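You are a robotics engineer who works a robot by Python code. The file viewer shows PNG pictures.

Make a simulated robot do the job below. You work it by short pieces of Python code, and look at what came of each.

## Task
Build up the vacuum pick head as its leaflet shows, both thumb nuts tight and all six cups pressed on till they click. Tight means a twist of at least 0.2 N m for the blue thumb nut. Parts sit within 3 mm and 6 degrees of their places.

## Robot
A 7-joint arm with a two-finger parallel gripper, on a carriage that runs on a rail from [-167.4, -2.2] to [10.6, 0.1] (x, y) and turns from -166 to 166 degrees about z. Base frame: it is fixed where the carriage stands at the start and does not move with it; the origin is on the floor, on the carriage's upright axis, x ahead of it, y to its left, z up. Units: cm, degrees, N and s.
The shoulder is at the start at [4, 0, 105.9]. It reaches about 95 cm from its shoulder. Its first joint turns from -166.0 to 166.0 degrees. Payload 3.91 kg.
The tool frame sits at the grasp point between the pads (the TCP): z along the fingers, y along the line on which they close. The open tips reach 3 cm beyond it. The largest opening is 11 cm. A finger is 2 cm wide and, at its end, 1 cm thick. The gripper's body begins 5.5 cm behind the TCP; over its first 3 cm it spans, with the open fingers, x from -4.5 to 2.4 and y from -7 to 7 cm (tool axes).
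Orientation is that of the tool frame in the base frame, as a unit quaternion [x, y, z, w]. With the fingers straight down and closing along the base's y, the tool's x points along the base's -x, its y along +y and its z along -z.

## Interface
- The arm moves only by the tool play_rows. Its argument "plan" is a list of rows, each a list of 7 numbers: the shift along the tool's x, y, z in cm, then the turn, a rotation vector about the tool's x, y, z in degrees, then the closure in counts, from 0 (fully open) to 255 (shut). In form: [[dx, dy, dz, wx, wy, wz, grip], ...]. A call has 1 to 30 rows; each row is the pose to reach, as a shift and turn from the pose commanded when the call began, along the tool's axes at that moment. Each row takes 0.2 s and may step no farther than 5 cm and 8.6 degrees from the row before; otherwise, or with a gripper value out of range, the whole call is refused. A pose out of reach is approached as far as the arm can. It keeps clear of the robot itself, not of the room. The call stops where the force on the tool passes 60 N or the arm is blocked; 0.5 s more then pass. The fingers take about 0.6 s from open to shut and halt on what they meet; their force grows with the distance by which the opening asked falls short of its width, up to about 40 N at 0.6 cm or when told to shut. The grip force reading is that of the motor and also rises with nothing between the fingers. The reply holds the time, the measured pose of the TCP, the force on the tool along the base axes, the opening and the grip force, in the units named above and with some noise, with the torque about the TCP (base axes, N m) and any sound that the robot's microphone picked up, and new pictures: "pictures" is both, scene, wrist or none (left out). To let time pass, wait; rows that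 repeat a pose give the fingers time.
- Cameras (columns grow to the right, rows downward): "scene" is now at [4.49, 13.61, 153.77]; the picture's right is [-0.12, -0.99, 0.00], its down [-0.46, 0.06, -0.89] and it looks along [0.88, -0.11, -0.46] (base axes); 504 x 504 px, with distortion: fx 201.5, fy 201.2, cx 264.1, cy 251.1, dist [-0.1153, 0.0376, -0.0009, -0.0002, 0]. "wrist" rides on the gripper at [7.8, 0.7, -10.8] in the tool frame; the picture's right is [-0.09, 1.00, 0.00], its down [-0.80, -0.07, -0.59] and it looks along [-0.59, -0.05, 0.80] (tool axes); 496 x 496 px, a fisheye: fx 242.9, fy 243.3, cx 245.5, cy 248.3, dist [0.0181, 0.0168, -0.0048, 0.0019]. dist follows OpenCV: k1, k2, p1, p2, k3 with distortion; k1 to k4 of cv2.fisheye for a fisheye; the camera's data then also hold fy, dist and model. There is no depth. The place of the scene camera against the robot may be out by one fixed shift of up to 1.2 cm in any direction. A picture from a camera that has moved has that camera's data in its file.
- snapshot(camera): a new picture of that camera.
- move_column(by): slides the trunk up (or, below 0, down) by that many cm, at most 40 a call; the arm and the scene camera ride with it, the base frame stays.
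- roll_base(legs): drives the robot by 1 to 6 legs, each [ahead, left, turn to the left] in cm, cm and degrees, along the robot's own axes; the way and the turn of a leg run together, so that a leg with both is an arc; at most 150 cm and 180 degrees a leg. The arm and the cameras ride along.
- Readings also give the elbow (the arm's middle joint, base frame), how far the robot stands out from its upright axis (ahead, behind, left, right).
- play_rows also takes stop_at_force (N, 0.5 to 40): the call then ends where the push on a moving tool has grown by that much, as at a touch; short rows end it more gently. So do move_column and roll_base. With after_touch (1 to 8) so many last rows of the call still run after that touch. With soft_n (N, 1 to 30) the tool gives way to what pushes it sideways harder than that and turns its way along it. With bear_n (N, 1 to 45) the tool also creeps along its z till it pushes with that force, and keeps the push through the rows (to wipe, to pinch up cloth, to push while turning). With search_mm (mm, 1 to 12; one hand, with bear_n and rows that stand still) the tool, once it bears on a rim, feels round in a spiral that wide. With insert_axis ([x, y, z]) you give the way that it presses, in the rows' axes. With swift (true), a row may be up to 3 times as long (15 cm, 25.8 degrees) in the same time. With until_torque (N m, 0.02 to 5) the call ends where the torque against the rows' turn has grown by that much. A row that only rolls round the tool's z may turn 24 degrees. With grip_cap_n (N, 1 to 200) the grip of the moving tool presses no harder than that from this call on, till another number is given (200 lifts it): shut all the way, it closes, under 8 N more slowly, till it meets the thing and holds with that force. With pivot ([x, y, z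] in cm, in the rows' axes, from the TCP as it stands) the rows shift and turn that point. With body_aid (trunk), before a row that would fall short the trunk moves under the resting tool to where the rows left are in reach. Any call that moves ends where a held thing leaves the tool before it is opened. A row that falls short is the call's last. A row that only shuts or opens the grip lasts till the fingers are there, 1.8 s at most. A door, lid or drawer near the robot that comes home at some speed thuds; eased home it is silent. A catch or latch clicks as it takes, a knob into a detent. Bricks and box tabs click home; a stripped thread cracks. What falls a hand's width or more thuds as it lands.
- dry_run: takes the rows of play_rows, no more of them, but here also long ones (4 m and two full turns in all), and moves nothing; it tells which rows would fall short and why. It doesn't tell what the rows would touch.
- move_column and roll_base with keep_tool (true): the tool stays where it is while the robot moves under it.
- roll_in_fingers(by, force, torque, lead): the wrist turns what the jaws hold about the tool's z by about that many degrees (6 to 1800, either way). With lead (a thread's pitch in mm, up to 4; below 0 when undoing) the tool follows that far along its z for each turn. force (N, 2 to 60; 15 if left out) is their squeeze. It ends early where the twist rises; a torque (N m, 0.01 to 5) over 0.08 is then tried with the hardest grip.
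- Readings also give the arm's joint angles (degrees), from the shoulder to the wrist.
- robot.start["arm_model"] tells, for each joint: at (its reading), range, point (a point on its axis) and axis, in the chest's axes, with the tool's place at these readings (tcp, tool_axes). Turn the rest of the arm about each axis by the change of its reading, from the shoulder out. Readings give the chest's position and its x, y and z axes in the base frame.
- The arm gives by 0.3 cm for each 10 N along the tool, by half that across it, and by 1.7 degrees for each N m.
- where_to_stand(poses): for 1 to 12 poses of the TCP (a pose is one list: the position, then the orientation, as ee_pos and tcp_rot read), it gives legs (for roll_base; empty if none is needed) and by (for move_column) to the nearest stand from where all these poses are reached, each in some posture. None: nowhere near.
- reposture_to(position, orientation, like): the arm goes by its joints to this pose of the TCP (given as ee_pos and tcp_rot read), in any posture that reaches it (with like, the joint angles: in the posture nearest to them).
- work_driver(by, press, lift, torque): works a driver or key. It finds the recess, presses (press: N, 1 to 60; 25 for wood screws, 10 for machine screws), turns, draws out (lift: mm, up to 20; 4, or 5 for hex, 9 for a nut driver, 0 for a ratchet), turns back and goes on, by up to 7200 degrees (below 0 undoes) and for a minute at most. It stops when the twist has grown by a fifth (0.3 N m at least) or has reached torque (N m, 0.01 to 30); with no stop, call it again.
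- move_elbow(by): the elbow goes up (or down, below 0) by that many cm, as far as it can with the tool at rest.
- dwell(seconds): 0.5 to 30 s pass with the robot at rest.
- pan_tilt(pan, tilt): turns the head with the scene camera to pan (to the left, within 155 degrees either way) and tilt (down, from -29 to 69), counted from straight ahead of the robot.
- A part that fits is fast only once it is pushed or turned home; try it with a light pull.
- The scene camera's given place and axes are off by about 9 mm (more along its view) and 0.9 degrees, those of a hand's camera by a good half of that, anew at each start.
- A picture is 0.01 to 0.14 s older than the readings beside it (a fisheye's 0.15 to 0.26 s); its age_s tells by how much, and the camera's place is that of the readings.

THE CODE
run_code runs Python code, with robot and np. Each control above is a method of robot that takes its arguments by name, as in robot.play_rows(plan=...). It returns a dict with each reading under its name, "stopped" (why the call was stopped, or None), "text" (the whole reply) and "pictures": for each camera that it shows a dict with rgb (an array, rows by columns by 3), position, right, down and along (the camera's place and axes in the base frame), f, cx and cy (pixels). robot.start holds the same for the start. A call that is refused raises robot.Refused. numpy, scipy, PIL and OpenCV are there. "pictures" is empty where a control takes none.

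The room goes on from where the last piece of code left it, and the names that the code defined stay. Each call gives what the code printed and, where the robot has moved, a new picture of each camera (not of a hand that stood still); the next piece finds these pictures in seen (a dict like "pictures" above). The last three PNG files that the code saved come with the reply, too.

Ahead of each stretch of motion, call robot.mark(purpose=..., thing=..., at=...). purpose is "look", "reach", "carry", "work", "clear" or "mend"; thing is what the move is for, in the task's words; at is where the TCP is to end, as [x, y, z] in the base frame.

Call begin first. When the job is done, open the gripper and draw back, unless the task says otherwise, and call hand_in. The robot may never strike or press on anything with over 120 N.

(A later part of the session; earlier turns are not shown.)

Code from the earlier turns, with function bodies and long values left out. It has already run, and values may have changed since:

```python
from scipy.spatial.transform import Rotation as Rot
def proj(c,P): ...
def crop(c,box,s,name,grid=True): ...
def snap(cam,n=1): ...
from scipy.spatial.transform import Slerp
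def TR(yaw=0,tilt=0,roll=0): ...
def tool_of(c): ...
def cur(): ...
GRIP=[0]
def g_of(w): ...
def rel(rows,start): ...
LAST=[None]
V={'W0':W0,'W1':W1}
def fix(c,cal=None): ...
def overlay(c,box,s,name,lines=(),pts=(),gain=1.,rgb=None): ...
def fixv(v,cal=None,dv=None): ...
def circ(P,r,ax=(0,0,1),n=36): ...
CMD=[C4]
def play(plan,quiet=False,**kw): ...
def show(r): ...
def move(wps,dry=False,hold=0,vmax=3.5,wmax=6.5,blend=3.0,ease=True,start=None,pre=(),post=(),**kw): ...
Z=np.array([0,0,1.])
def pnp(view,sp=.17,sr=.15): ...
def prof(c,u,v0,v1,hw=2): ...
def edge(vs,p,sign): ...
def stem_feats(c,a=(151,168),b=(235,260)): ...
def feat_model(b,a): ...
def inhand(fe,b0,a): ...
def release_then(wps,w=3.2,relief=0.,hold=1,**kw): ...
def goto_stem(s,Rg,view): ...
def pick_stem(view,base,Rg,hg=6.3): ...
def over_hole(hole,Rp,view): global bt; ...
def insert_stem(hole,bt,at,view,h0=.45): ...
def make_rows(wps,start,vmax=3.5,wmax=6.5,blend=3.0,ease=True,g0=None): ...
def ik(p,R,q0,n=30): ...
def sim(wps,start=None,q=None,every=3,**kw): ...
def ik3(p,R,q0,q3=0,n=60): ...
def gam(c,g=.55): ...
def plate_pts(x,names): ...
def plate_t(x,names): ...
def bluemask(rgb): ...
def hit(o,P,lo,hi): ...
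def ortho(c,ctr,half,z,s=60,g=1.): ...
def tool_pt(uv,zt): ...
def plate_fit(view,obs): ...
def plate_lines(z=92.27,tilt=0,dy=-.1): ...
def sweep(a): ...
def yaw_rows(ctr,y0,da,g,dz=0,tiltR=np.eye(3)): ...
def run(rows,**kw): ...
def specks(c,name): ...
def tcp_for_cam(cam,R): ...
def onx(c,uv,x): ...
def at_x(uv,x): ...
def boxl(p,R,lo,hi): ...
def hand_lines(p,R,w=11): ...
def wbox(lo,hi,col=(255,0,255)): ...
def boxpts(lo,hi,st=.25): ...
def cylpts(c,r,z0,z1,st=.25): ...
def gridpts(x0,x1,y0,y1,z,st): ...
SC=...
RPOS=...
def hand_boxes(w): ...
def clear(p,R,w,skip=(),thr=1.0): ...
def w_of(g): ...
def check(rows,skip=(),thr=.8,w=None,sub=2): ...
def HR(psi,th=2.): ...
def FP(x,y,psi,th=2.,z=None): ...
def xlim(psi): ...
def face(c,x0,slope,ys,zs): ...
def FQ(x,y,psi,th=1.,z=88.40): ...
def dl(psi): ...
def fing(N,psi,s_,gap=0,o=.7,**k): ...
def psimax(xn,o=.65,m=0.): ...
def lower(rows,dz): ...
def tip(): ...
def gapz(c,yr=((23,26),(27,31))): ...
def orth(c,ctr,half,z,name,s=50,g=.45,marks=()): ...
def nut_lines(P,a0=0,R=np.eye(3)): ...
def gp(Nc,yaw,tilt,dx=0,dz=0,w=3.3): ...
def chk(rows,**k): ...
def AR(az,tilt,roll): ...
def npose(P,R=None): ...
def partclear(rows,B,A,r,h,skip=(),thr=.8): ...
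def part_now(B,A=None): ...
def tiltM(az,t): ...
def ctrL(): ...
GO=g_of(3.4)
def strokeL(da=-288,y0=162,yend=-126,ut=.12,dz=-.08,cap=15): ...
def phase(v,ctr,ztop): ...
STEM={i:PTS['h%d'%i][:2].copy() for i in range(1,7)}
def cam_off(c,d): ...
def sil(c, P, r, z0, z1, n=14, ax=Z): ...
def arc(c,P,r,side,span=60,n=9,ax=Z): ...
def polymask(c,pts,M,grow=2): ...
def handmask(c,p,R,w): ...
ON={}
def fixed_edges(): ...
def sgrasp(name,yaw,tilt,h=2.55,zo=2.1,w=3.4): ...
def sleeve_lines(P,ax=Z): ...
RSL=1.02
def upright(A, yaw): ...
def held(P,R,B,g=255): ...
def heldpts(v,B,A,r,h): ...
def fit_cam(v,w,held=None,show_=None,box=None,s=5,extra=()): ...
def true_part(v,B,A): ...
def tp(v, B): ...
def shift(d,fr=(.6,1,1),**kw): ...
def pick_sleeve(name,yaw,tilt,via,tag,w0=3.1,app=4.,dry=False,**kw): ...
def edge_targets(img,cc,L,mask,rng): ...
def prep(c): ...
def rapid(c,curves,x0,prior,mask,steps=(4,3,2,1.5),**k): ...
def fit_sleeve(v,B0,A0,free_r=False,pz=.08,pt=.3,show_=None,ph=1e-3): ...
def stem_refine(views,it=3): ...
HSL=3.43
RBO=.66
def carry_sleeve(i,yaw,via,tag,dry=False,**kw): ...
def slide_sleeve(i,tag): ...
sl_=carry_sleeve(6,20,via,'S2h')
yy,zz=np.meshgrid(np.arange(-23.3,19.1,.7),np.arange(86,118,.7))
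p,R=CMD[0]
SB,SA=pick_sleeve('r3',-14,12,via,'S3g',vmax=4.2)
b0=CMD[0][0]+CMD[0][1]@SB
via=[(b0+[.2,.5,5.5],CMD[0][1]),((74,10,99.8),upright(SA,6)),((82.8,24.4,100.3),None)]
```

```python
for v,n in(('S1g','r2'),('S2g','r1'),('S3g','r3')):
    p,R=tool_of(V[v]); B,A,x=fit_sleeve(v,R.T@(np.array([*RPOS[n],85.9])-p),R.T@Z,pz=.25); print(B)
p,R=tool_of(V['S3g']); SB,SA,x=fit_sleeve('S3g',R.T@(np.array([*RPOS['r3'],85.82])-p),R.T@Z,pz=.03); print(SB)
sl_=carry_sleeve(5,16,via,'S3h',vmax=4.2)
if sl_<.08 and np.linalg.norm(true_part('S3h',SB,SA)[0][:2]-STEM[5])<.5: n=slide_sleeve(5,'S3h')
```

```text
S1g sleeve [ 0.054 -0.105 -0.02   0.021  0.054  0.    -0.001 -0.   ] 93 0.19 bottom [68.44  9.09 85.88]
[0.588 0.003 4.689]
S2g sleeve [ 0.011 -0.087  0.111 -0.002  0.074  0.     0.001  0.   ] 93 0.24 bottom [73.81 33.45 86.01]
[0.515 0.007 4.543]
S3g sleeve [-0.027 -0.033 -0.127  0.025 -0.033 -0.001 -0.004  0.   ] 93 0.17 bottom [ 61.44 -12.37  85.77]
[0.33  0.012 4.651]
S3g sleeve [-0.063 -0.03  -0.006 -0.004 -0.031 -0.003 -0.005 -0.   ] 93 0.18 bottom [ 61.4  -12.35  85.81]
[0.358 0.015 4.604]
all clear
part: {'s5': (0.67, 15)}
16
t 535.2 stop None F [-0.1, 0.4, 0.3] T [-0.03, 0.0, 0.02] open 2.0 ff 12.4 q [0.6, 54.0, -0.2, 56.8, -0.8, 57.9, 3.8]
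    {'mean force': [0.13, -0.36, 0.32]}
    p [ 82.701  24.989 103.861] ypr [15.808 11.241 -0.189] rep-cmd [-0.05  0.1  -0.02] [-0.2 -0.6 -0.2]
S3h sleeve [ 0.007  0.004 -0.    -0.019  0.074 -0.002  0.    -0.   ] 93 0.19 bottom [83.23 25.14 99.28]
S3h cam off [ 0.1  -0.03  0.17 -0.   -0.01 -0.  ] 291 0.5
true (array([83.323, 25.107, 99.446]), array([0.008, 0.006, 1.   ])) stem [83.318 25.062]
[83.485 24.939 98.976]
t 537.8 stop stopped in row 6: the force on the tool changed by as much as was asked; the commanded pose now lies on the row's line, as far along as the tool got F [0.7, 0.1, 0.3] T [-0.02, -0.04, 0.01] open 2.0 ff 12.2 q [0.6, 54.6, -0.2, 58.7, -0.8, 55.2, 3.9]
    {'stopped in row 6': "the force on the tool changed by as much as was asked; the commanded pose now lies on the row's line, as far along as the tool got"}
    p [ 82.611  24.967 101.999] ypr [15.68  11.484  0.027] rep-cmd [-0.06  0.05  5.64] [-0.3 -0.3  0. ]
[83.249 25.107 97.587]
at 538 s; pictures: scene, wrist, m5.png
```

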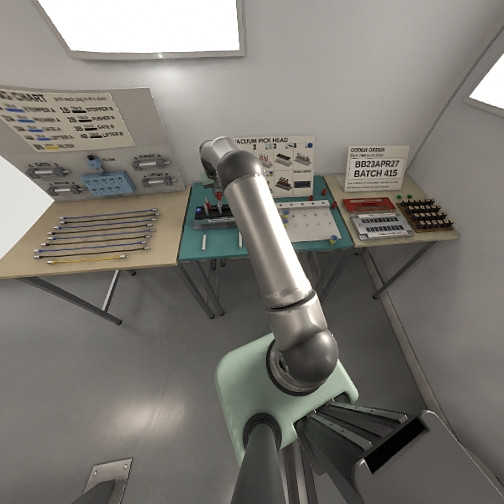

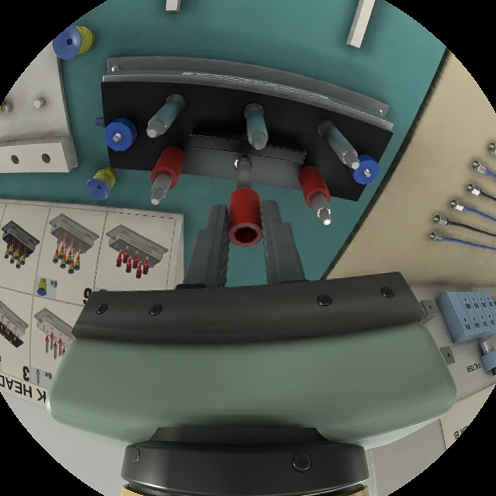

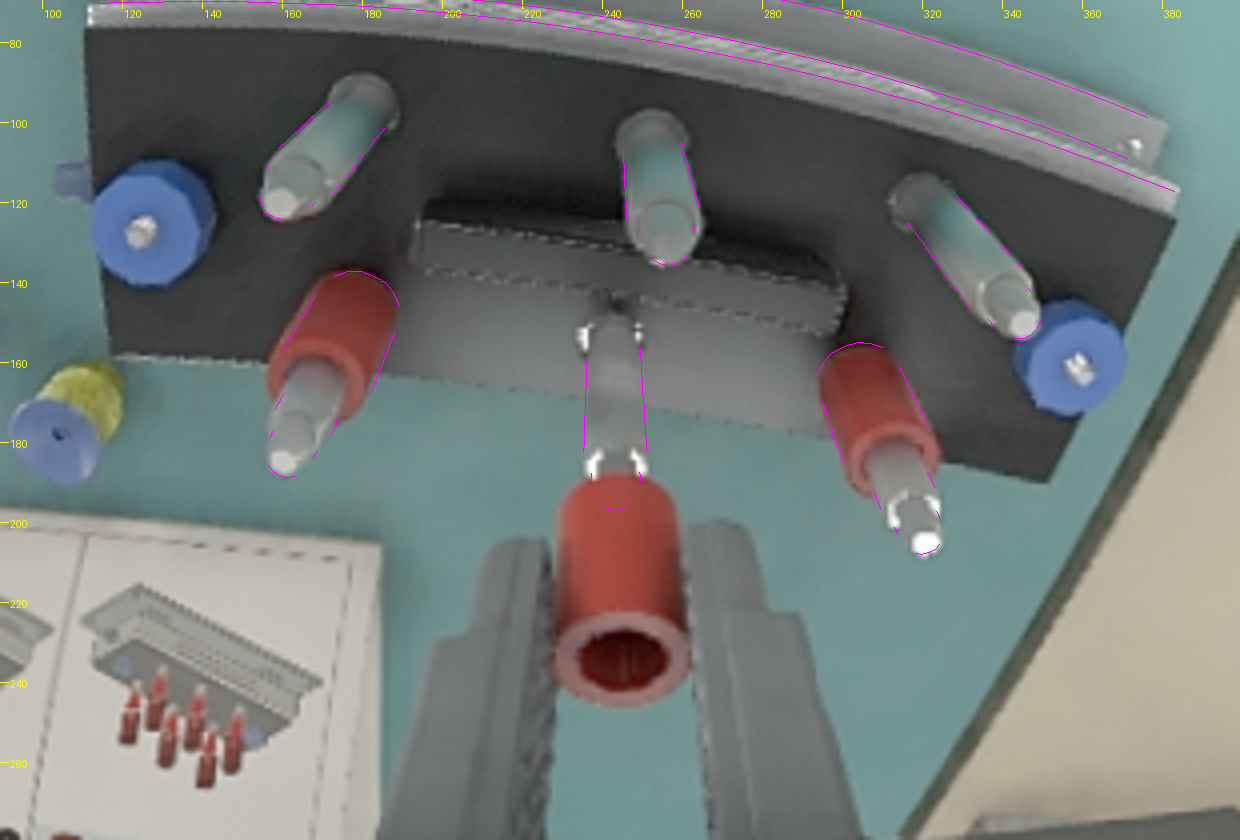

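```python
def feel(bear=5,mm=1.5,**kw):
    p,R=cur(); ax=R.T@(-Z)
    return play([[0,0,0,0,0,0,GRIP[0]]]*3,bear_n=bear,search_mm=mm,insert_axis=[float(x) for x in ax],pictures='wrist',**kw)
r=feel(); print(tp('S3h',SB))
```

```text
t 561.2 stop None F [0.2, -1.6, 4.1] T [-0.07, -0.01, -0.01] open 2.0 ff 12.2 q [0.6, 58.4, -0.2, 59.8, -0.7, 50.6, 3.5]
    {'mean force': [1.08, -0.1, 3.68], 'the tool went since the first touch': [-0.02, 0.06, 0.0]}
    p [82.68  24.938 96.952] ypr [16.206 11.375 -0.04 ] rep-cmd [ 0.07 -0.03 -5.05] [ 0.5 -0.1 -0.1]
[83.309 25.075 92.538]
at 561 s; pictures: scene, wrist
```

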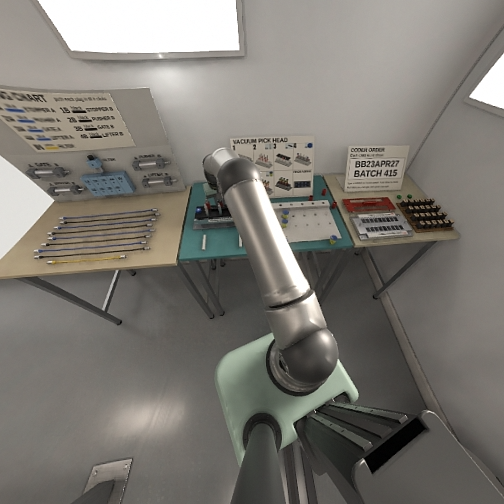

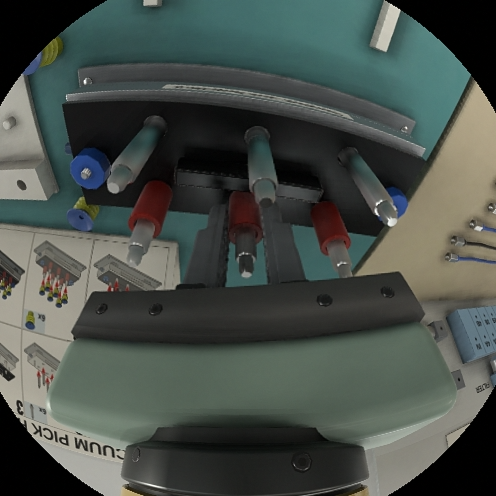

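```python
ON[5]=1; SC['sl5']=cylpts(STEM[5],1.02,92.27,95.7)
orth(fixv('W16'),(89,-27),10,88.35,'m5.png',s=45,g=.7,marks=[(RPOS[k],1.02) for k in('r4','r5','r6')])
orth(fixv('W16g'),(89,-27),10,89.3,'m6.png',s=45,g=.7,marks=[(RPOS[k],1.02) for k in('r4','r5','r6')])
crop(gam(V['W16'],.7),(0,0,496,320),2,'m7.png')
```

```text
at 561 s; pictures: m5.png, m6.png, m7.png
```

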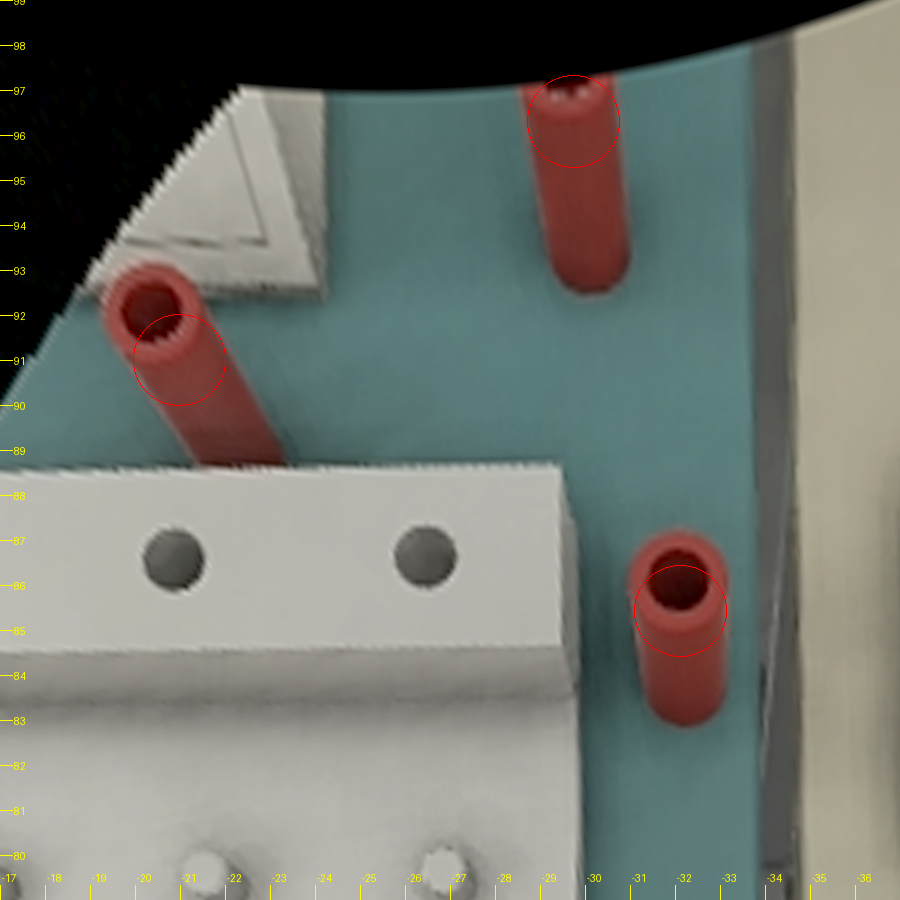

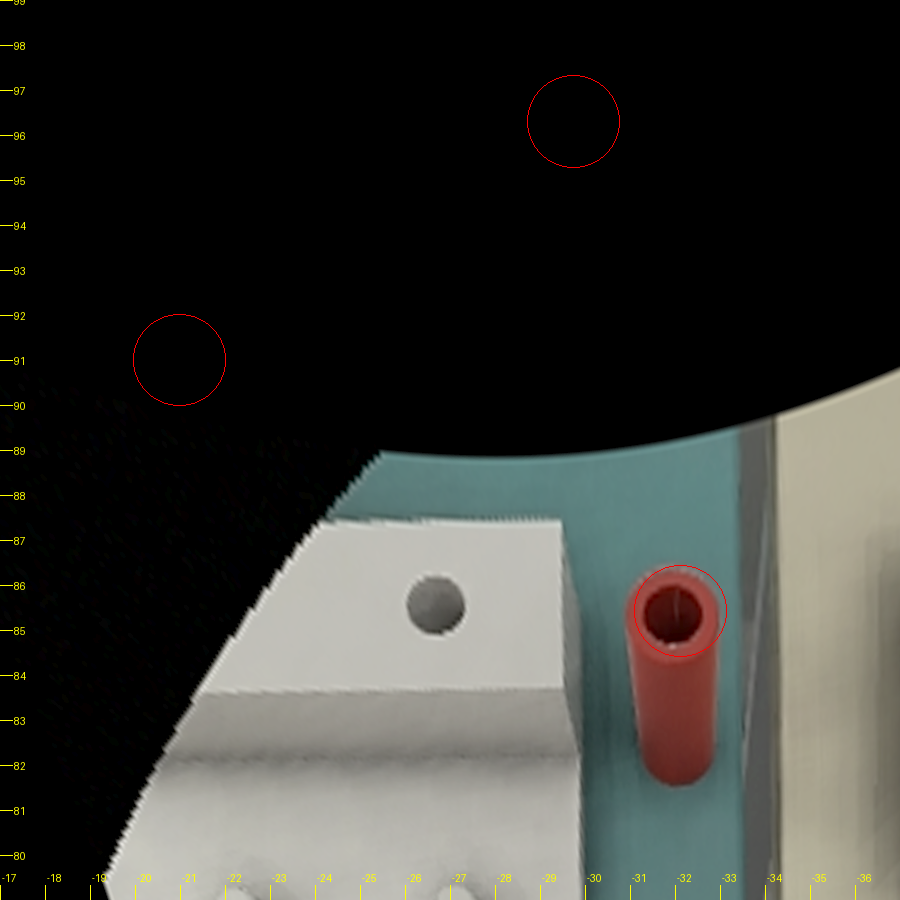

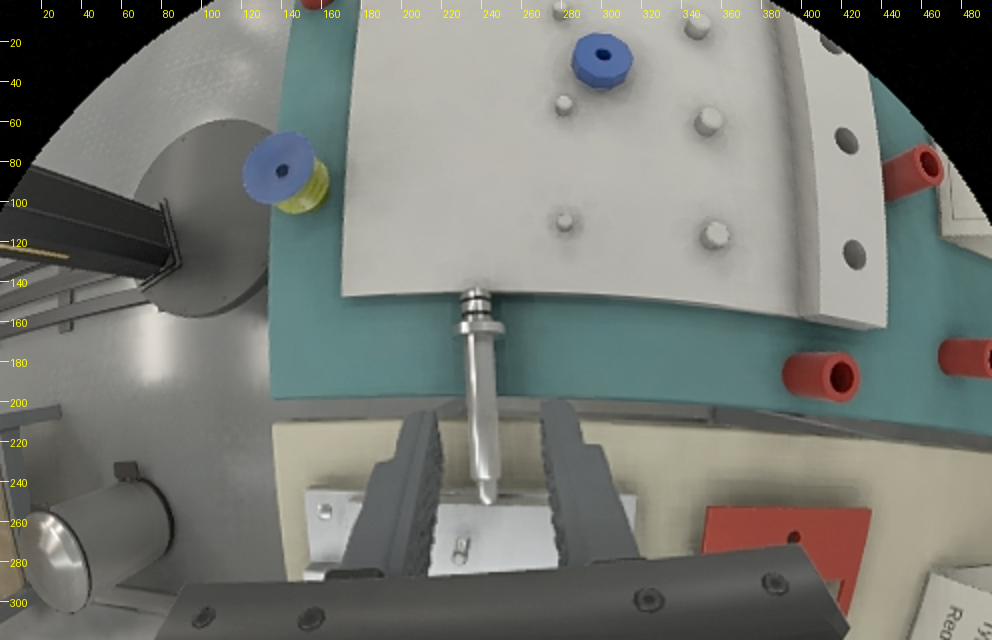

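```python
SC['rack']=boxpts((84.6,-29.45,86.4),(88.65,4.3,88.35),.3)
RPOS['r6']=(85.4,-32.1)
G=sgrasp('r6',-2,18,h=3.15,zo=2.1,w=2.85); check([G],thr=.8)
p,R=CMD[0]; pre=G[0]+Z*2.6
wp=[(p+Z*5.9,R,g_of(3.1)),(np.array([82.3,20,104]),TR(13,13),g_of(3.1)),(np.array([83.8,-24,100.5]),TR(-2,18),G[2]),(np.array([pre[0],pre[1]+.7,96.5]),G[1],G[2]),(pre,G[1],G[2])]
rows=make_rows(wp,CMD[0],g0=g_of(3.1),vmax=4.4); check(rows,thr=1.0); print(len(rows)); print(robot.dry_run(plan=rel(rows+[G],CMD[0]))['text'])
```

```text
tip+/rack 0.20@0  tip-/r6 0.32@0  tip+/r6 0.38@0
tip-/sl5 0.47@0  tip+/sl5 0.59@0  tip+/s5 0.88@1  tip-/s5 0.90@0
19
every row is in reach
at 561 s; pictures: scene, wrist
```

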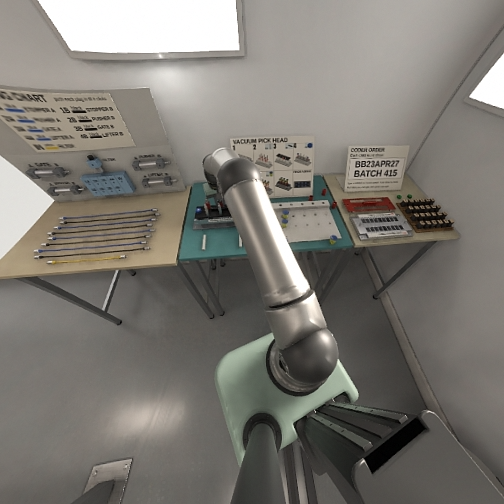

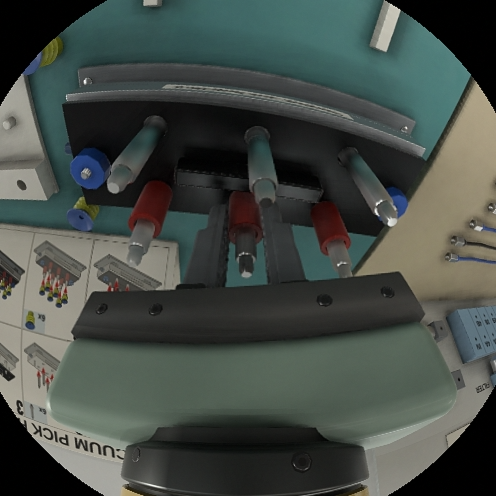

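```python
robot.mark(purpose='reach',thing='red sleeve',at=[float(x) for x in G[0]])
r=release_then(wp,w=3.1,hold=2,vmax=4.4)
V['S4p']=snap('wrist',3); p,R=tool_of(V['S4p'])
def see_sleeve(v,name,z=85.88):
    c=fix(V[v],None); P0=np.array([*RPOS[name],z]); p,R=tool_of(V[v]); M=handmask(c,p,R,LAST[0]['opening'])
    def curves(x):
        P=P0+x; top=P+Z*HSL
        return c,[(circ(top,RBO,n=40),1,None),(arc(c,top,RSL,-1,70,16),1,None),(arc(c,P,RSL,1,75,20),1,None)]+[(l,1,None) for l in sil(c,P,RSL,.1,3.2,12)]
    x,inf=rapid(c,curves,np.zeros(3),[.5,.5,.1],M,steps=(6,5,4,3,2,1.5)); print(name,np.round(P0+x,2),inf['n'],inf['med'])
    u=proj(c,P0+Z*1.7)[0].astype(int)
    overlay(c,(u[0]-70,u[1]-50,u[0]+70,u[1]+60),7,'m5.png',[(l[0],(0,255,0)) for l in curves(x)[1]]+wbox((84.6,-29.45,86.4),(88.65,4.3,88.35)),rgb=gam(c,.7)); return P0+x
P=see_sleeve('S4p','r6')
```

```text
t 566.4 stop None F [-0.1, 0.8, -0.1] T [0.03, -0.02, 0.01] open 2.85 ff 0.0 q [48.4, 69.1, 2.1, 44.6, 7.4, 50.1, -29.5]
    {'mean force': [0.17, 0.04, 0.02]}
    p [ 84.327 -31.865  93.5  ] ypr [-2.458 18.078 -0.031] rep-cmd [-0.42  0.21 -0.12] [-0.5  0.1 -0. ]
r6 [ 85.45 -32.08  85.88] 101 0.22
at 566 s; pictures: scene, wrist, m5.png
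```

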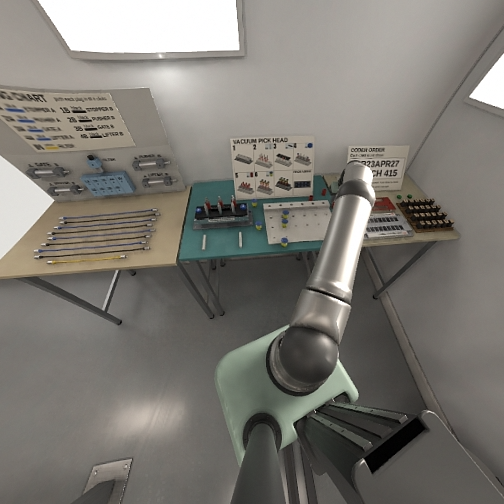

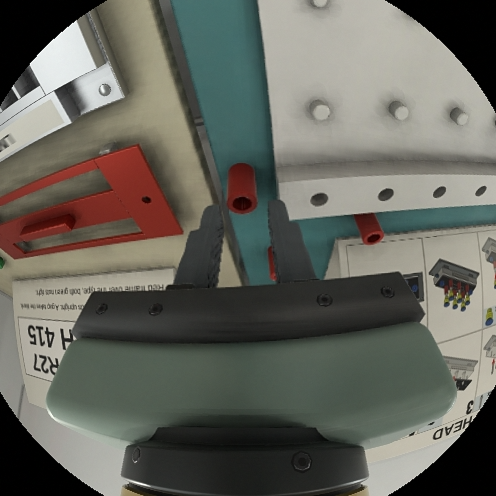

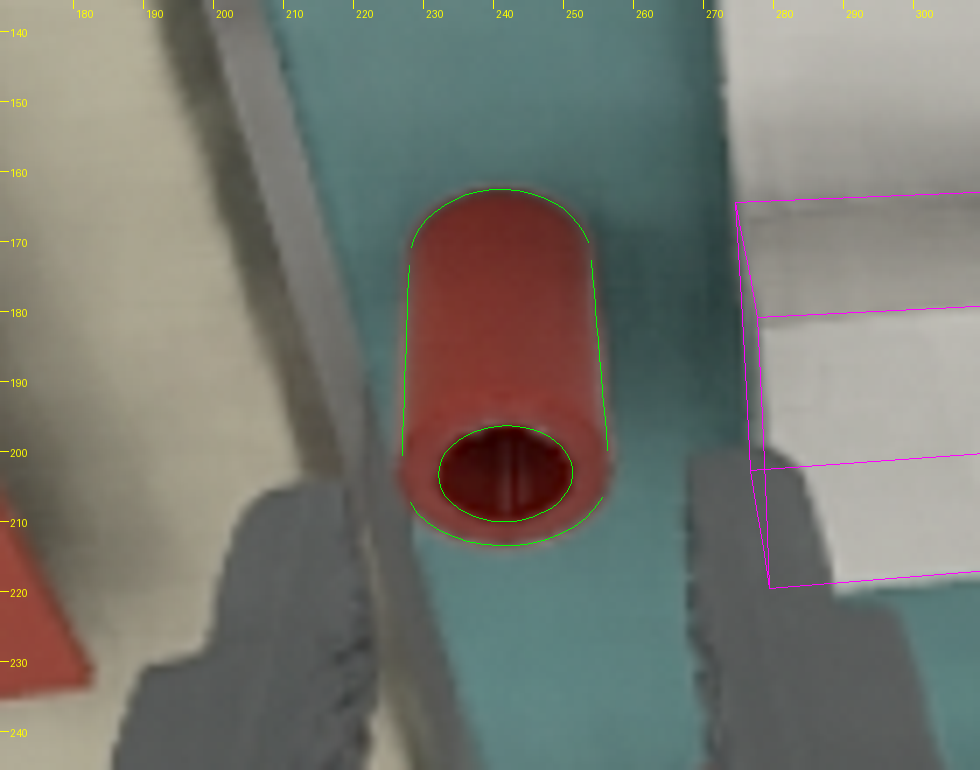

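```python
def rebase(f=1.):
    p,R=cur(); CMD[0]=(CMD[0][0]+(p-CMD[0][0])*f,Slerp([0,1],Rot.from_matrix([CMD[0][1],R]))(f).as_matrix())
rebase(.8)
RPOS['r6']=(P[0],P[1]); G=sgrasp('r6',-2,18,h=3.1,zo=2.1,w=2.85); g0=G[0]+[0,-.04,0]
rows=[(g0+Z*h,G[1],G[2]) for h in(2.1,1.4,.7,.2,0)]
r=run(rows,stop_at_force=5)
def grip_sleeve(name,tag,zb=85.87):
    r=play([[0,0,0,0,0,0,255]]*2,grip_cap_n=15,pictures='wrist')
    V[tag]=snap('wrist',3); p,R=tool_of(V[tag]); B0=R.T@(np.array([*RPOS[name],zb])-p)
    B,A,x=fit_sleeve(tag,B0,R.T@Z,pz=.06,show_='m5.png'); print(B,A); SC.pop(name,None); return B,A
if not r['stopped']:
    SB,SA=grip_sleeve('r6','S4g')
    b0=CMD[0][0]+CMD[0][1]@SB
    via=[(b0+[-.3,0,5.5],CMD[0][1]),((78,-10,98.5),upright(SA,2)),((74.5,18,100.2),upright(SA,14)),((77.6,30,100.2),None)]
    carry_sleeve(3,18,via,'S4h',dry=True,vmax=4.4)
```

```text
t 568.1 stop None F [-0.8, 0.6, 0.7] T [-0.04, 0.0, 0.01] open 2.85 ff 0.0 q [48.5, 73.0, 2.3, 40.9, 7.4, 50.0, -30.2]
    p [ 84.797 -32.143  90.877] ypr [-1.821 18.061 -0.015] rep-cmd [ 0.   -0.04 -0.09] [ 0.2  0.1 -0. ]
t 570.0 stop None F [0.2, -0.3, 0.2] T [0.01, 0.0, -0.02] open 1.89 ff 12.3 q [48.5, 73.0, 2.3, 40.9, 7.4, 50.0, -30.2]
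    {'mean force': [-0.1, -0.12, 0.08]}
    p [ 84.798 -32.145  90.877] ypr [-1.817 18.063 -0.029] rep-cmd [ 0.   -0.05 -0.09] [ 0.2  0.1 -0. ]
S4g sleeve [ 0.028 -0.07   0.001  0.096 -0.021  0.    -0.004  0.   ] 93 0.21 bottom [ 85.47 -32.15  85.87]
[0.911 0.016 4.968] [-0.312 -0.001 -0.95 ]
all clear
part: {'s3': (0.67, 19)}
20
every row is in reach
at 570 s; pictures: scene, wrist, m5.png
```

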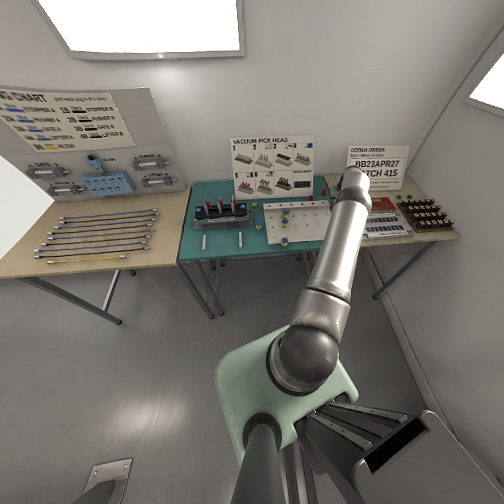

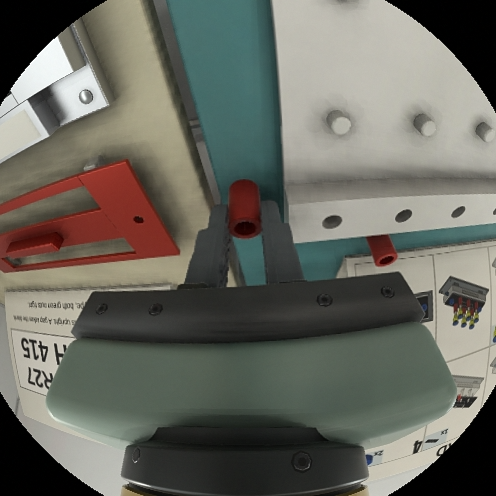

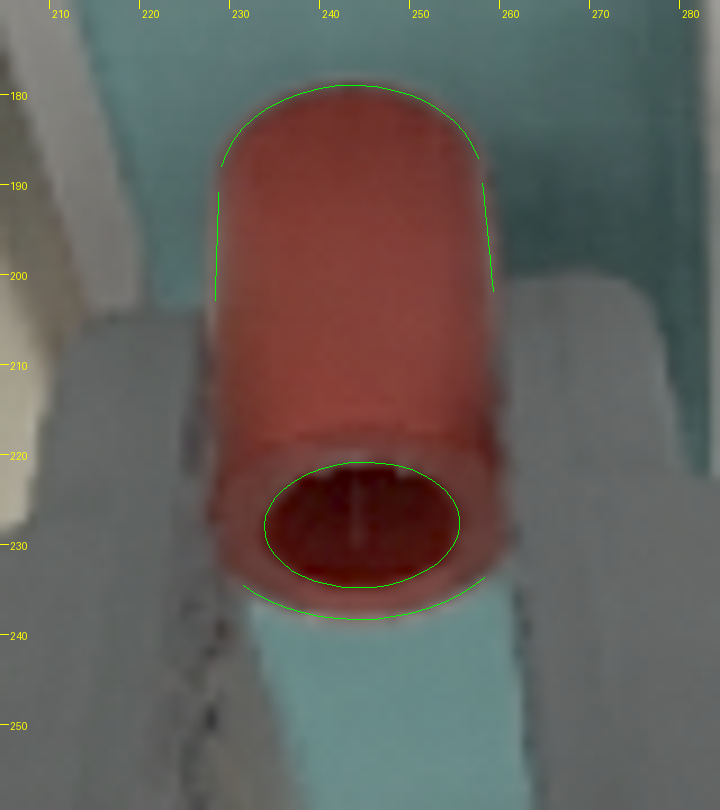

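```python
def slide_sleeve(i,tag):
    s=STEM[i]; n=tp(tag,SB); nc=CMD[0][0]+CMD[0][1]@SB+(n-part_now(SB))   # where the command puts it
    e=.5*(n+nc); d=np.r_[s-e[:2],0]; print('true',n,'cmd',nc,'corr',d); p0=CMD[0][0]+d; H=e[2]-92.45
    hs=np.r_[.25,.55,.9,1.3,1.7,2.1,np.arange(2.6,H-.35,.5),H-.15,H+.05,H+.25]
    r=run([(p0-Z*h,CMD[0][1],255) for h in hs],stop_at_force=7,pictures='wrist'); n=tp(tag,SB); print(n); return n
sl_=carry_sleeve(3,18,via,'S4h',vmax=4.4)
if sl_<.08 and np.linalg.norm(true_part('S4h',SB,SA)[0][:2]-STEM[3])<.5: n=slide_sleeve(3,'S4h')
```

```text
all clear
part: {'s3': (0.67, 19)}
20
t 574.6 stop None F [1.5, 0.9, 0.2] T [0.01, 0.05, -0.03] open 1.89 ff 11.6 q [-6.4, 45.5, -1.1, 73.8, -2.4, 42.7, 9.3]
    {'mean force': [0.02, -0.08, -0.13]}
    p [ 77.596  30.767 104.093] ypr [18.009 18.098  0.024] rep-cmd [-0.17 -0.02 -0.21] [-0.  -0.1  0.1]
S4h sleeve [ 0.002 -0.016  0.001  0.078  0.037  0.008 -0.001  0.   ] 93 0.33 bottom [78.24 30.98 99.09]
S4h cam off [-0.03  0.04  0.19  0.   -0.    0.  ] 259 0.49
true (array([78.206, 31.038, 99.276]), array([ 0.001, -0.001,  1.   ])) stem [78.408 31.012]
true [78.206 31.038 99.276] cmd [78.38  31.055 99.489] corr [ 0.115 -0.035  0.   ]
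t 576.6 stop stopped in row 8: the force on the tool changed by as much as was asked; the commanded pose now lies on the row's line, as far along as the tool got F [-0.3, 0.6, 0.2] T [0.02, -0.01, -0.02] open 1.89 ff 12.9 q [-6.3, 46.7, -1.1, 74.3, -2.4, 41.0, 9.2]
    {'stopped in row 8': "the force on the tool changed by as much as was asked; the commanded pose now lies on the row's line, as far along as the tool got"}
    p [ 77.767  30.775 102.402] ypr [17.927 18.148  0.025] rep-cmd [-0.11  0.02  5.28] [-0.1 -0.   0.1]
[78.381 31.046 97.586]
at 577 s; pictures: scene, wrist, m5.png
```

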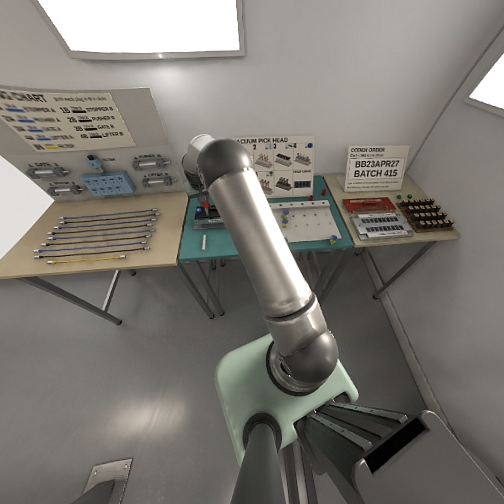

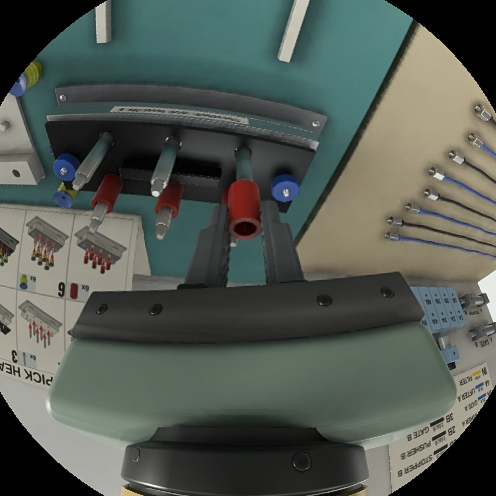

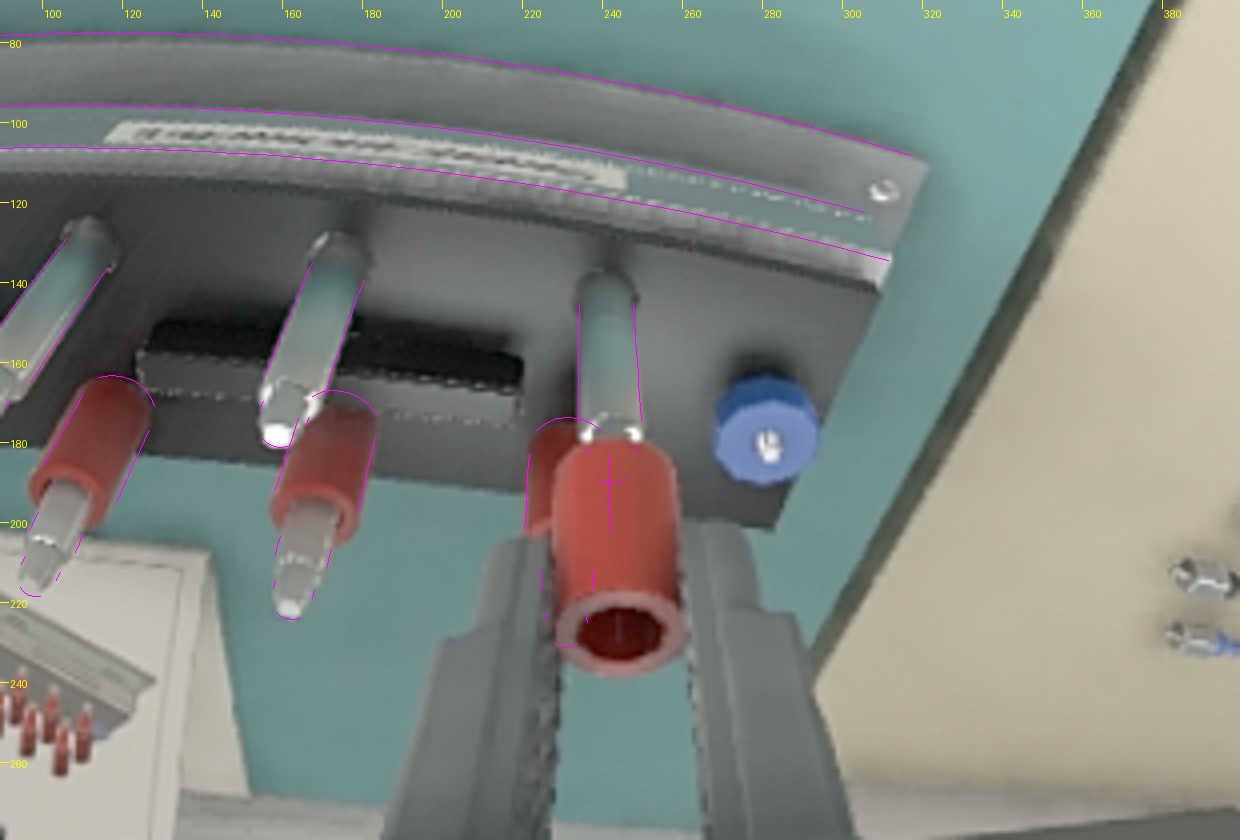

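```python
def resume_sleeve(i,tag):
    V[tag]=snap('wrist',3); B2,A2,x=fit_sleeve(tag,SB,SA,pz=.03,pt=1.)
    fit_cam(tag,2,heldpts(tag,SB,SA,RSL,HSL)); P,a=true_part(tag,B2,A2); print('true',P,a,'stem',STEM[i])
    d=np.r_[np.clip(STEM[i]-P[:2],-.1,.1)*.8,0]; p0=CMD[0][0]+d; H=P[2]-92.45
    hs=np.r_[.05,.2,.45,.8,np.arange(1.3,H-.35,.5),H-.15,H+.05,H+.25]
    r=run([(p0-Z*h,CMD[0][1],255) for h in hs],stop_at_force=7,pictures='wrist'); n=tp(tag,B2); print(n); return n
n=resume_sleeve(3,'S4i')
```

```text
S4i sleeve [ 0.022 -0.023  0.007  0.177  0.222  0.006  0.002  0.   ] 93 0.26 bottom [78.44 30.99 97.4 ]
S4i cam off [-0.05 -0.08  0.2  -0.01 -0.   -0.  ] 242 0.46
true [78.384 30.901 97.609] [0.002 0.004 1.   ] stem [78.408 31.012]
t 579.9 stop None F [-0.9, -0.4, 3.8] T [0.01, 0.04, 0.01] open 1.89 ff 11.9 q [-6.4, 51.1, -1.3, 75.1, -2.5, 35.8, 9.5]
    p [77.888 30.791 97.216] ypr [17.898 18.17   0.082] rep-cmd [ 0.1  -0.06  0.22] [-0.   0.   0.1]
[78.506 30.921 92.423]
at 580 s; pictures: scene, wrist
```

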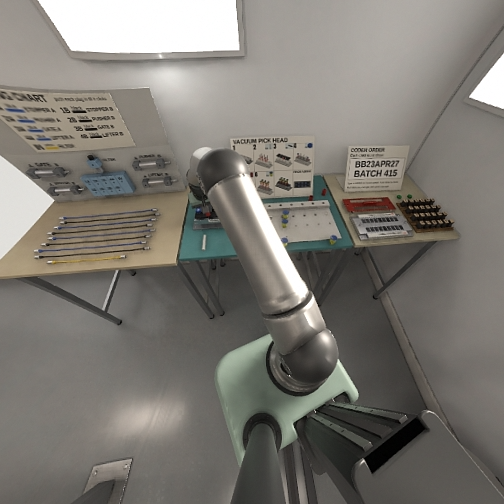

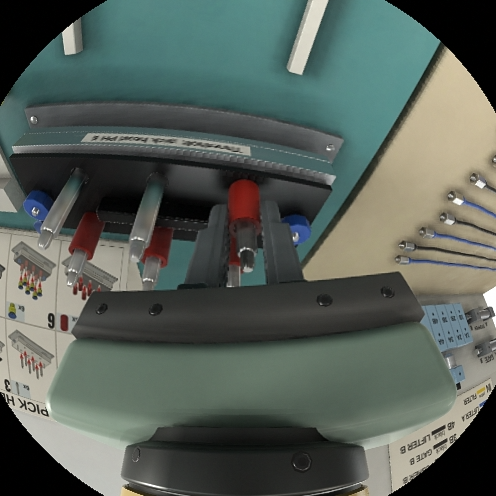

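```python
ON[3]=1; SC['sl3']=cylpts(STEM[3],1.02,92.27,95.8)
def goto_sleeve(name,yaw,tilt,via,tag,h=2.55,w=3.4,app=2.8,**kw):
    G=sgrasp(name,yaw,tilt,h=h,w=w); pre=G[0]-G[1][:,2]*app
    wp=via+[(pre-G[1][:,2]*2.5,G[1],G[2]),(pre,G[1],G[2])]
    rows=make_rows(wp,CMD[0],g0=g_of(3.1),**kw); check(rows+[G],thr=1.0); t=robot.dry_run(plan=rel(rows+[G],CMD[0]))['text']; print(len(rows),t)
    if 'every row' not in t: return None
    robot.mark(purpose='reach',thing='red sleeve',at=[float(x) for x in G[0]])
    r=release_then(wp,w=3.1,hold=1,**kw)
    V[tag]=snap('wrist',3); return see_sleeve(tag,name)
p,R=CMD[0]; bk=-np.array([np.cos(np.radians(18)),np.sin(np.radians(18)),0])
via=[(p+bk*3.6+Z*3.2,R,g_of(3.1)),(np.array([74,22,102.5]),TR(12,19),GO),(np.array([80,-2,101.5]),TR(-3,21),GO),(np.array([86.8,-18,98.3]),TR(-12,21),GO)]
G=sgrasp('r4',-12,21); check(make_rows(via+[(G[0]-G[1][:,2]*5.3,G[1],G[2]),G],CMD[0],g0=g_of(3.1),vmax=4.4),thr=1.2)
```

```text
tip-/sl3 0.50@0  tip+/sl3 0.58@0  tip+/r4 0.62@17  tip-/r4 0.62@16  tip-/rack 0.72@15  tip-/s3 0.90@0  tip+/s3 1.02@0  tip-/s2 1.14@2
at 580 s; pictures: none, as the robot has not moved
```

```python
P=goto_sleeve('r4',-12,21,via,'S5p',vmax=4.4)
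def down_sleeve(name,P,yaw,tilt,tag,h=2.55,app=2.8):
    rebase(.7); RPOS[name]=(P[0],P[1]); G=sgrasp(name,yaw,tilt,h=h); g0=G[0]+Z*(P[2]-85.88)
    r=run([(g0-G[1][:,2]*a,G[1],G[2]) for a in(app*.7,app*.35,app*.1,0)])
    return grip_sleeve(name,tag,P[2])
if P is not None and np.linalg.norm(P[:2]-RPOS['r4'])<.5:
    SB,SA=down_sleeve('r4',P,-12,21,'S5g')
    b0=CMD[0][0]+CMD[0][1]@SB
    via=[(b0+[-.1,0,5.5],CMD[0][1]),((80,-3,99),upright(SA,2)),((74.8,14,100.2),upright(SA,9)),((77.6,24.2,100.2),None)]
    carry_sleeve(2,10,via,'S5h',dry=True,vmax=4.4)
```

```text
tip-/sl3 0.49@0  tip+/sl3 0.58@0  tip+/r4 0.62@18  tip-/r4 0.62@18  tip-/rack 0.72@18  tip-/s3 0.89@0
18 every row is in reach
t 584.8 stop None F [0.1, 0.3, 0.0] T [-0.03, -0.04, -0.01] open 3.41 ff 0.0 q [36.0, 67.7, -2.5, 48.9, 6.2, 42.3, -8.3]
    p [ 89.485 -20.659  93.059] ypr [-12.181  21.234   0.256] rep-cmd [ 0.2  -0.04  0.06] [-0.2  0.2  0.3]
r4 [ 91.18 -20.92  85.79] 91 0.33
t 585.8 stop None F [0.0, -1.4, 0.1] T [-0.02, 0.03, -0.01] open 3.41 ff 0.0 q [35.6, 72.8, -3.1, 42.8, 5.8, 43.8, -7.5]
    p [ 90.322 -20.902  90.315] ypr [-11.919  20.82   -0.306] rep-cmd [-0.13 -0.14  0.03] [ 0.1 -0.2 -0.3]
t 587.7 stop None F [0.0, 0.0, 0.0] T [-0.03, 0.02, -0.01] open 1.96 ff 11.9 q [35.6, 72.9, -3.1, 42.6, 5.8, 43.9, -7.5]
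    {'mean force': [0.21, -0.03, 0.05]}
    p [ 90.354 -20.912  90.269] ypr [-11.921  20.838  -0.302] rep-cmd [-0.09 -0.15 -0.02] [ 0.1 -0.2 -0.3]
S5g sleeve [ 0.012 -0.173 -0.005  0.027  0.042 -0.    -0.001 -0.   ] 77 0.27 bottom [ 91.16 -21.09  85.78]
[0.824 0.013 4.485] [-0.356 -0.004 -0.934]
all clear
part: {'s2': (0.67, 16)}
17
every row is in reach
at 588 s; pictures: scene, wrist, m5.png
```

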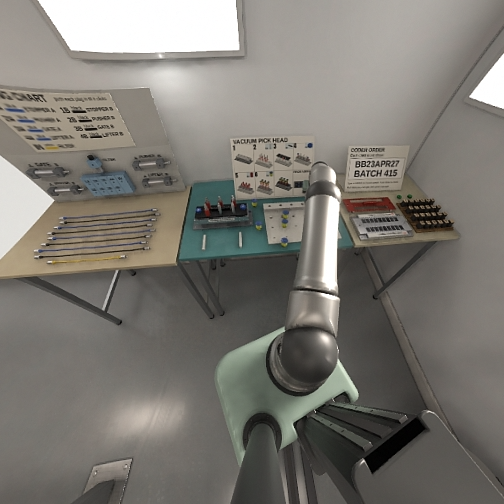

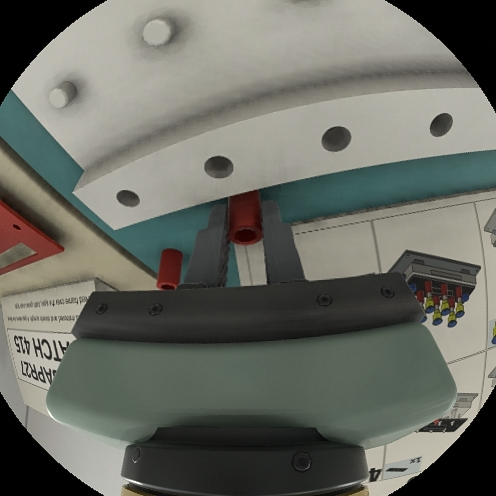

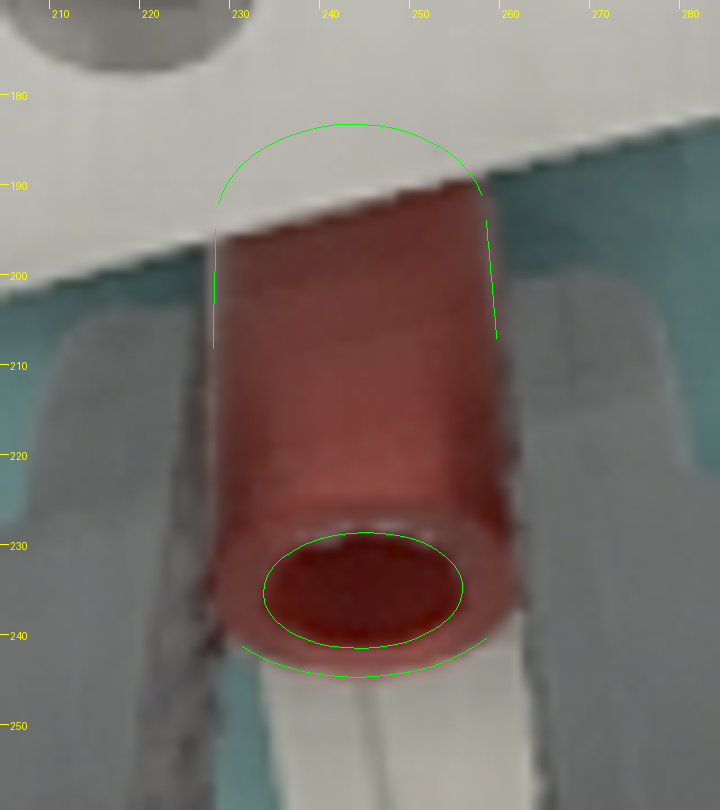

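```python
sl_=carry_sleeve(2,10,via,'S5h',vmax=4.4)
if sl_<.15 and np.linalg.norm(true_part('S5h',SB,SA)[0][:2]-STEM[2])<.5:
    n=slide_sleeve(2,'S5h')
    if 97<n[2]<98: n=resume_sleeve(2,'S5i')
```

```text
all clear
part: {'s2': (0.67, 16)}
17
t 591.7 stop None F [1.0, -1.3, -0.4] T [0.01, 0.0, -0.02] open 1.96 ff 11.8 q [-4.8, 41.4, -4.7, 82.8, -2.4, 35.7, 13.0]
    {'mean force': [0.23, 0.43, -0.08]}
    p [ 77.579  24.668 103.925] ypr [10.596 20.695 -0.594] rep-cmd [-0.14 -0.19  0.14] [ 0.5 -0.2 -0.3]
S5h sleeve [-0.016 -0.004  0.001  0.1    0.048  0.005  0.001  0.   ] 93 0.28 bottom [78.37 24.78 99.44]
S5h cam off [-0.04  0.1  -0.01  0.01  0.   -0.  ] 254 0.45
true (array([78.344, 24.886, 99.424]), array([0.002, 0.006, 1.   ])) stem [78.533 25.001]
true [78.344 24.886 99.424] cmd [78.491 25.102 99.285] corr [0.115 0.007 0.   ]
t 593.8 stop stopped in row 8: the force on the tool changed by as much as was asked; the commanded pose now lies on the row's line, as far along as the tool got F [2.0, -0.4, 0.7] T [0.01, -0.05, 0.01] open 1.96 ff 11.9 q [-4.9, 42.8, -4.8, 83.6, -2.4, 33.1, 13.3]
    {'stopped in row 8': "the force on the tool changed by as much as was asked; the commanded pose now lies on the row's line, as far along as the tool got"}
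    p [ 77.581  24.856 101.887] ypr [10.524 20.974 -0.459] rep-cmd [-0.25 -0.01  5.26] [ 0.4  0.1 -0.2]
[78.366 25.088 97.39 ]
S5i sleeve [-0.034 -0.026  0.01   0.446  0.526  0.006  0.002  0.   ] 93 0.29 bottom [78.38 24.96 97.41]
S5i cam off [-0.01  0.03  0.2   0.   -0.01  0.  ] 252 0.48
true [78.367 24.981 97.616] [0.003 0.013 1.   ] stem [78.533 25.001]
t 595.2 stop stopped in row 4: the force on the tool changed by as much as was asked; the commanded pose now lies on the row's line, as far along as the tool got F [-1.0, -0.4, -0.5] T [0.0, 0.05, 0.0] open 1.96 ff 12.1 q [-4.7, 43.0, -4.7, 82.9, -2.1, 33.8, 13.4]
    {'stopped in row 4': "the force on the tool changed by as much as was asked; the commanded pose now lies on the row's line, as far along as the tool got"}
    p [ 77.752  24.812 101.953] ypr [ 9.98 20.71 -0.21] rep-cmd [ 0.09 -0.06  5.48] [-0.5 -0.3  0.2]
[78.515 24.945 97.678]
at 595 s; pictures: scene, wrist, m5.png
```

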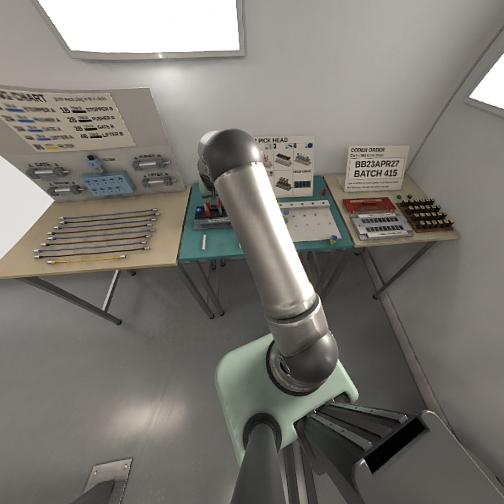

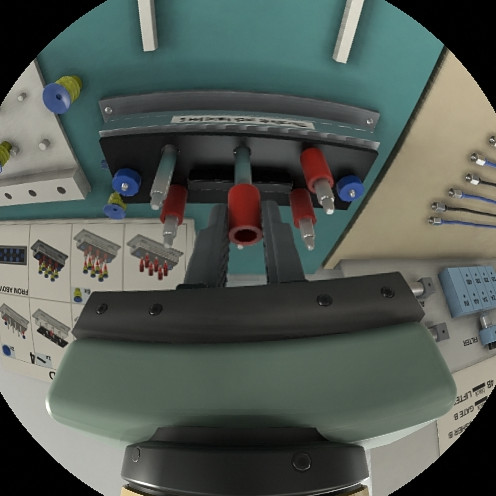

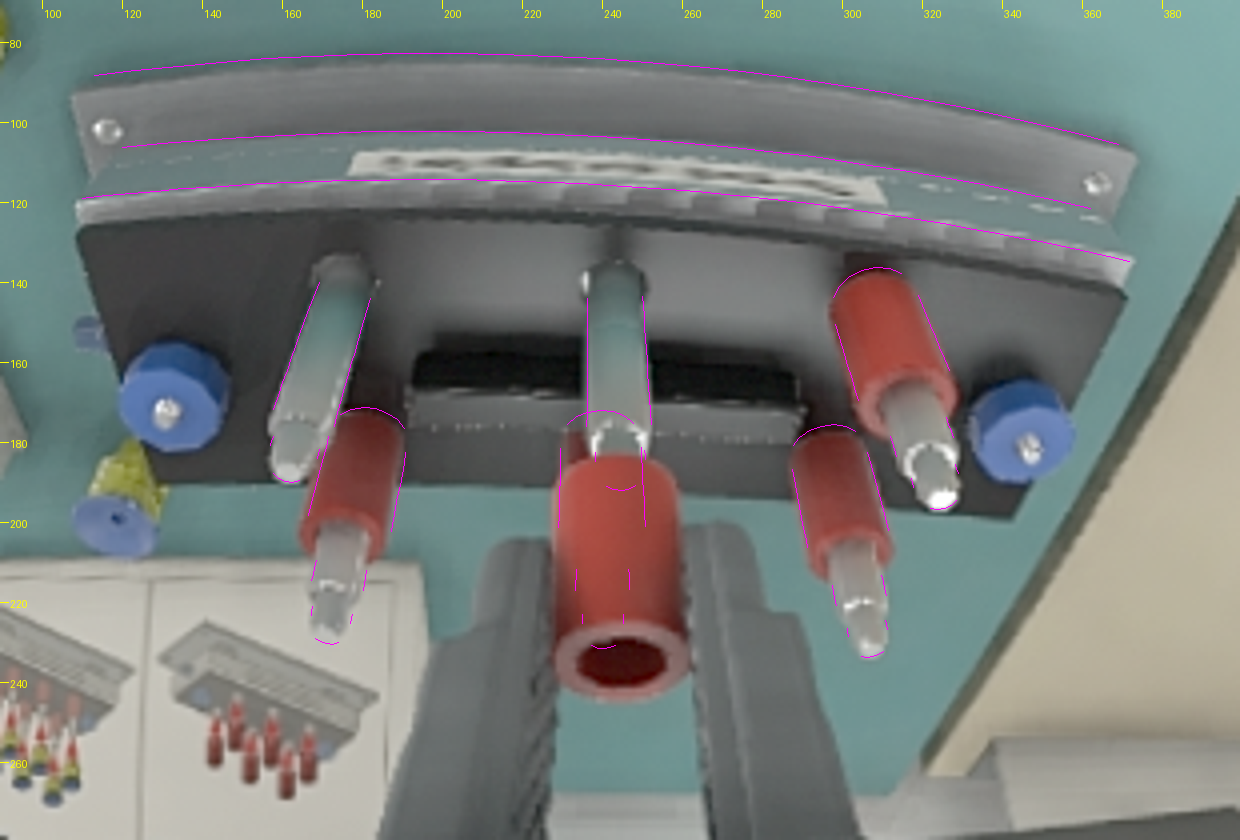

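```python
tag='S5j'; V[tag]=snap('wrist',3); B2,A2,x=fit_sleeve(tag,SB,SA,pz=.03,pt=1.)
p,R=tool_of(V[tag])
fit_cam(tag,2,heldpts(tag,SB,SA,RSL,HSL)); P,a=true_part(tag,B2,A2); print('true',P,a,'stem',STEM[2])
c=fixv(tag); s=STEM[2]
L=[(l,(255,0,255)) for l in sil(c,s,.6,92.5,97.6)]+[(circ((*s,97.6),.6),(255,0,255)),(circ((*s,92.4),.75),(255,0,255))]+[(circ(P,RSL),(0,255,0)),(circ(P,RBO),(0,255,0)),(circ(P+a*HSL,RBO),(0,255,0))]
overlay(c,(200,135,290,255),9,'m5.png',L,rgb=gam(c,.6))
```

```text
S5j sleeve [-0.033 -0.023  0.01   0.438  0.507  0.006  0.003  0.   ] 93 0.28 bottom [78.53 24.92 97.48]
S5j cam off [-0.13  0.06  0.14 -0.   -0.01  0.01] 252 0.5
true [78.402 24.982 97.616] [0.009 0.01  1.   ] stem [78.533 25.001]
at 595 s; pictures: m5.png
```

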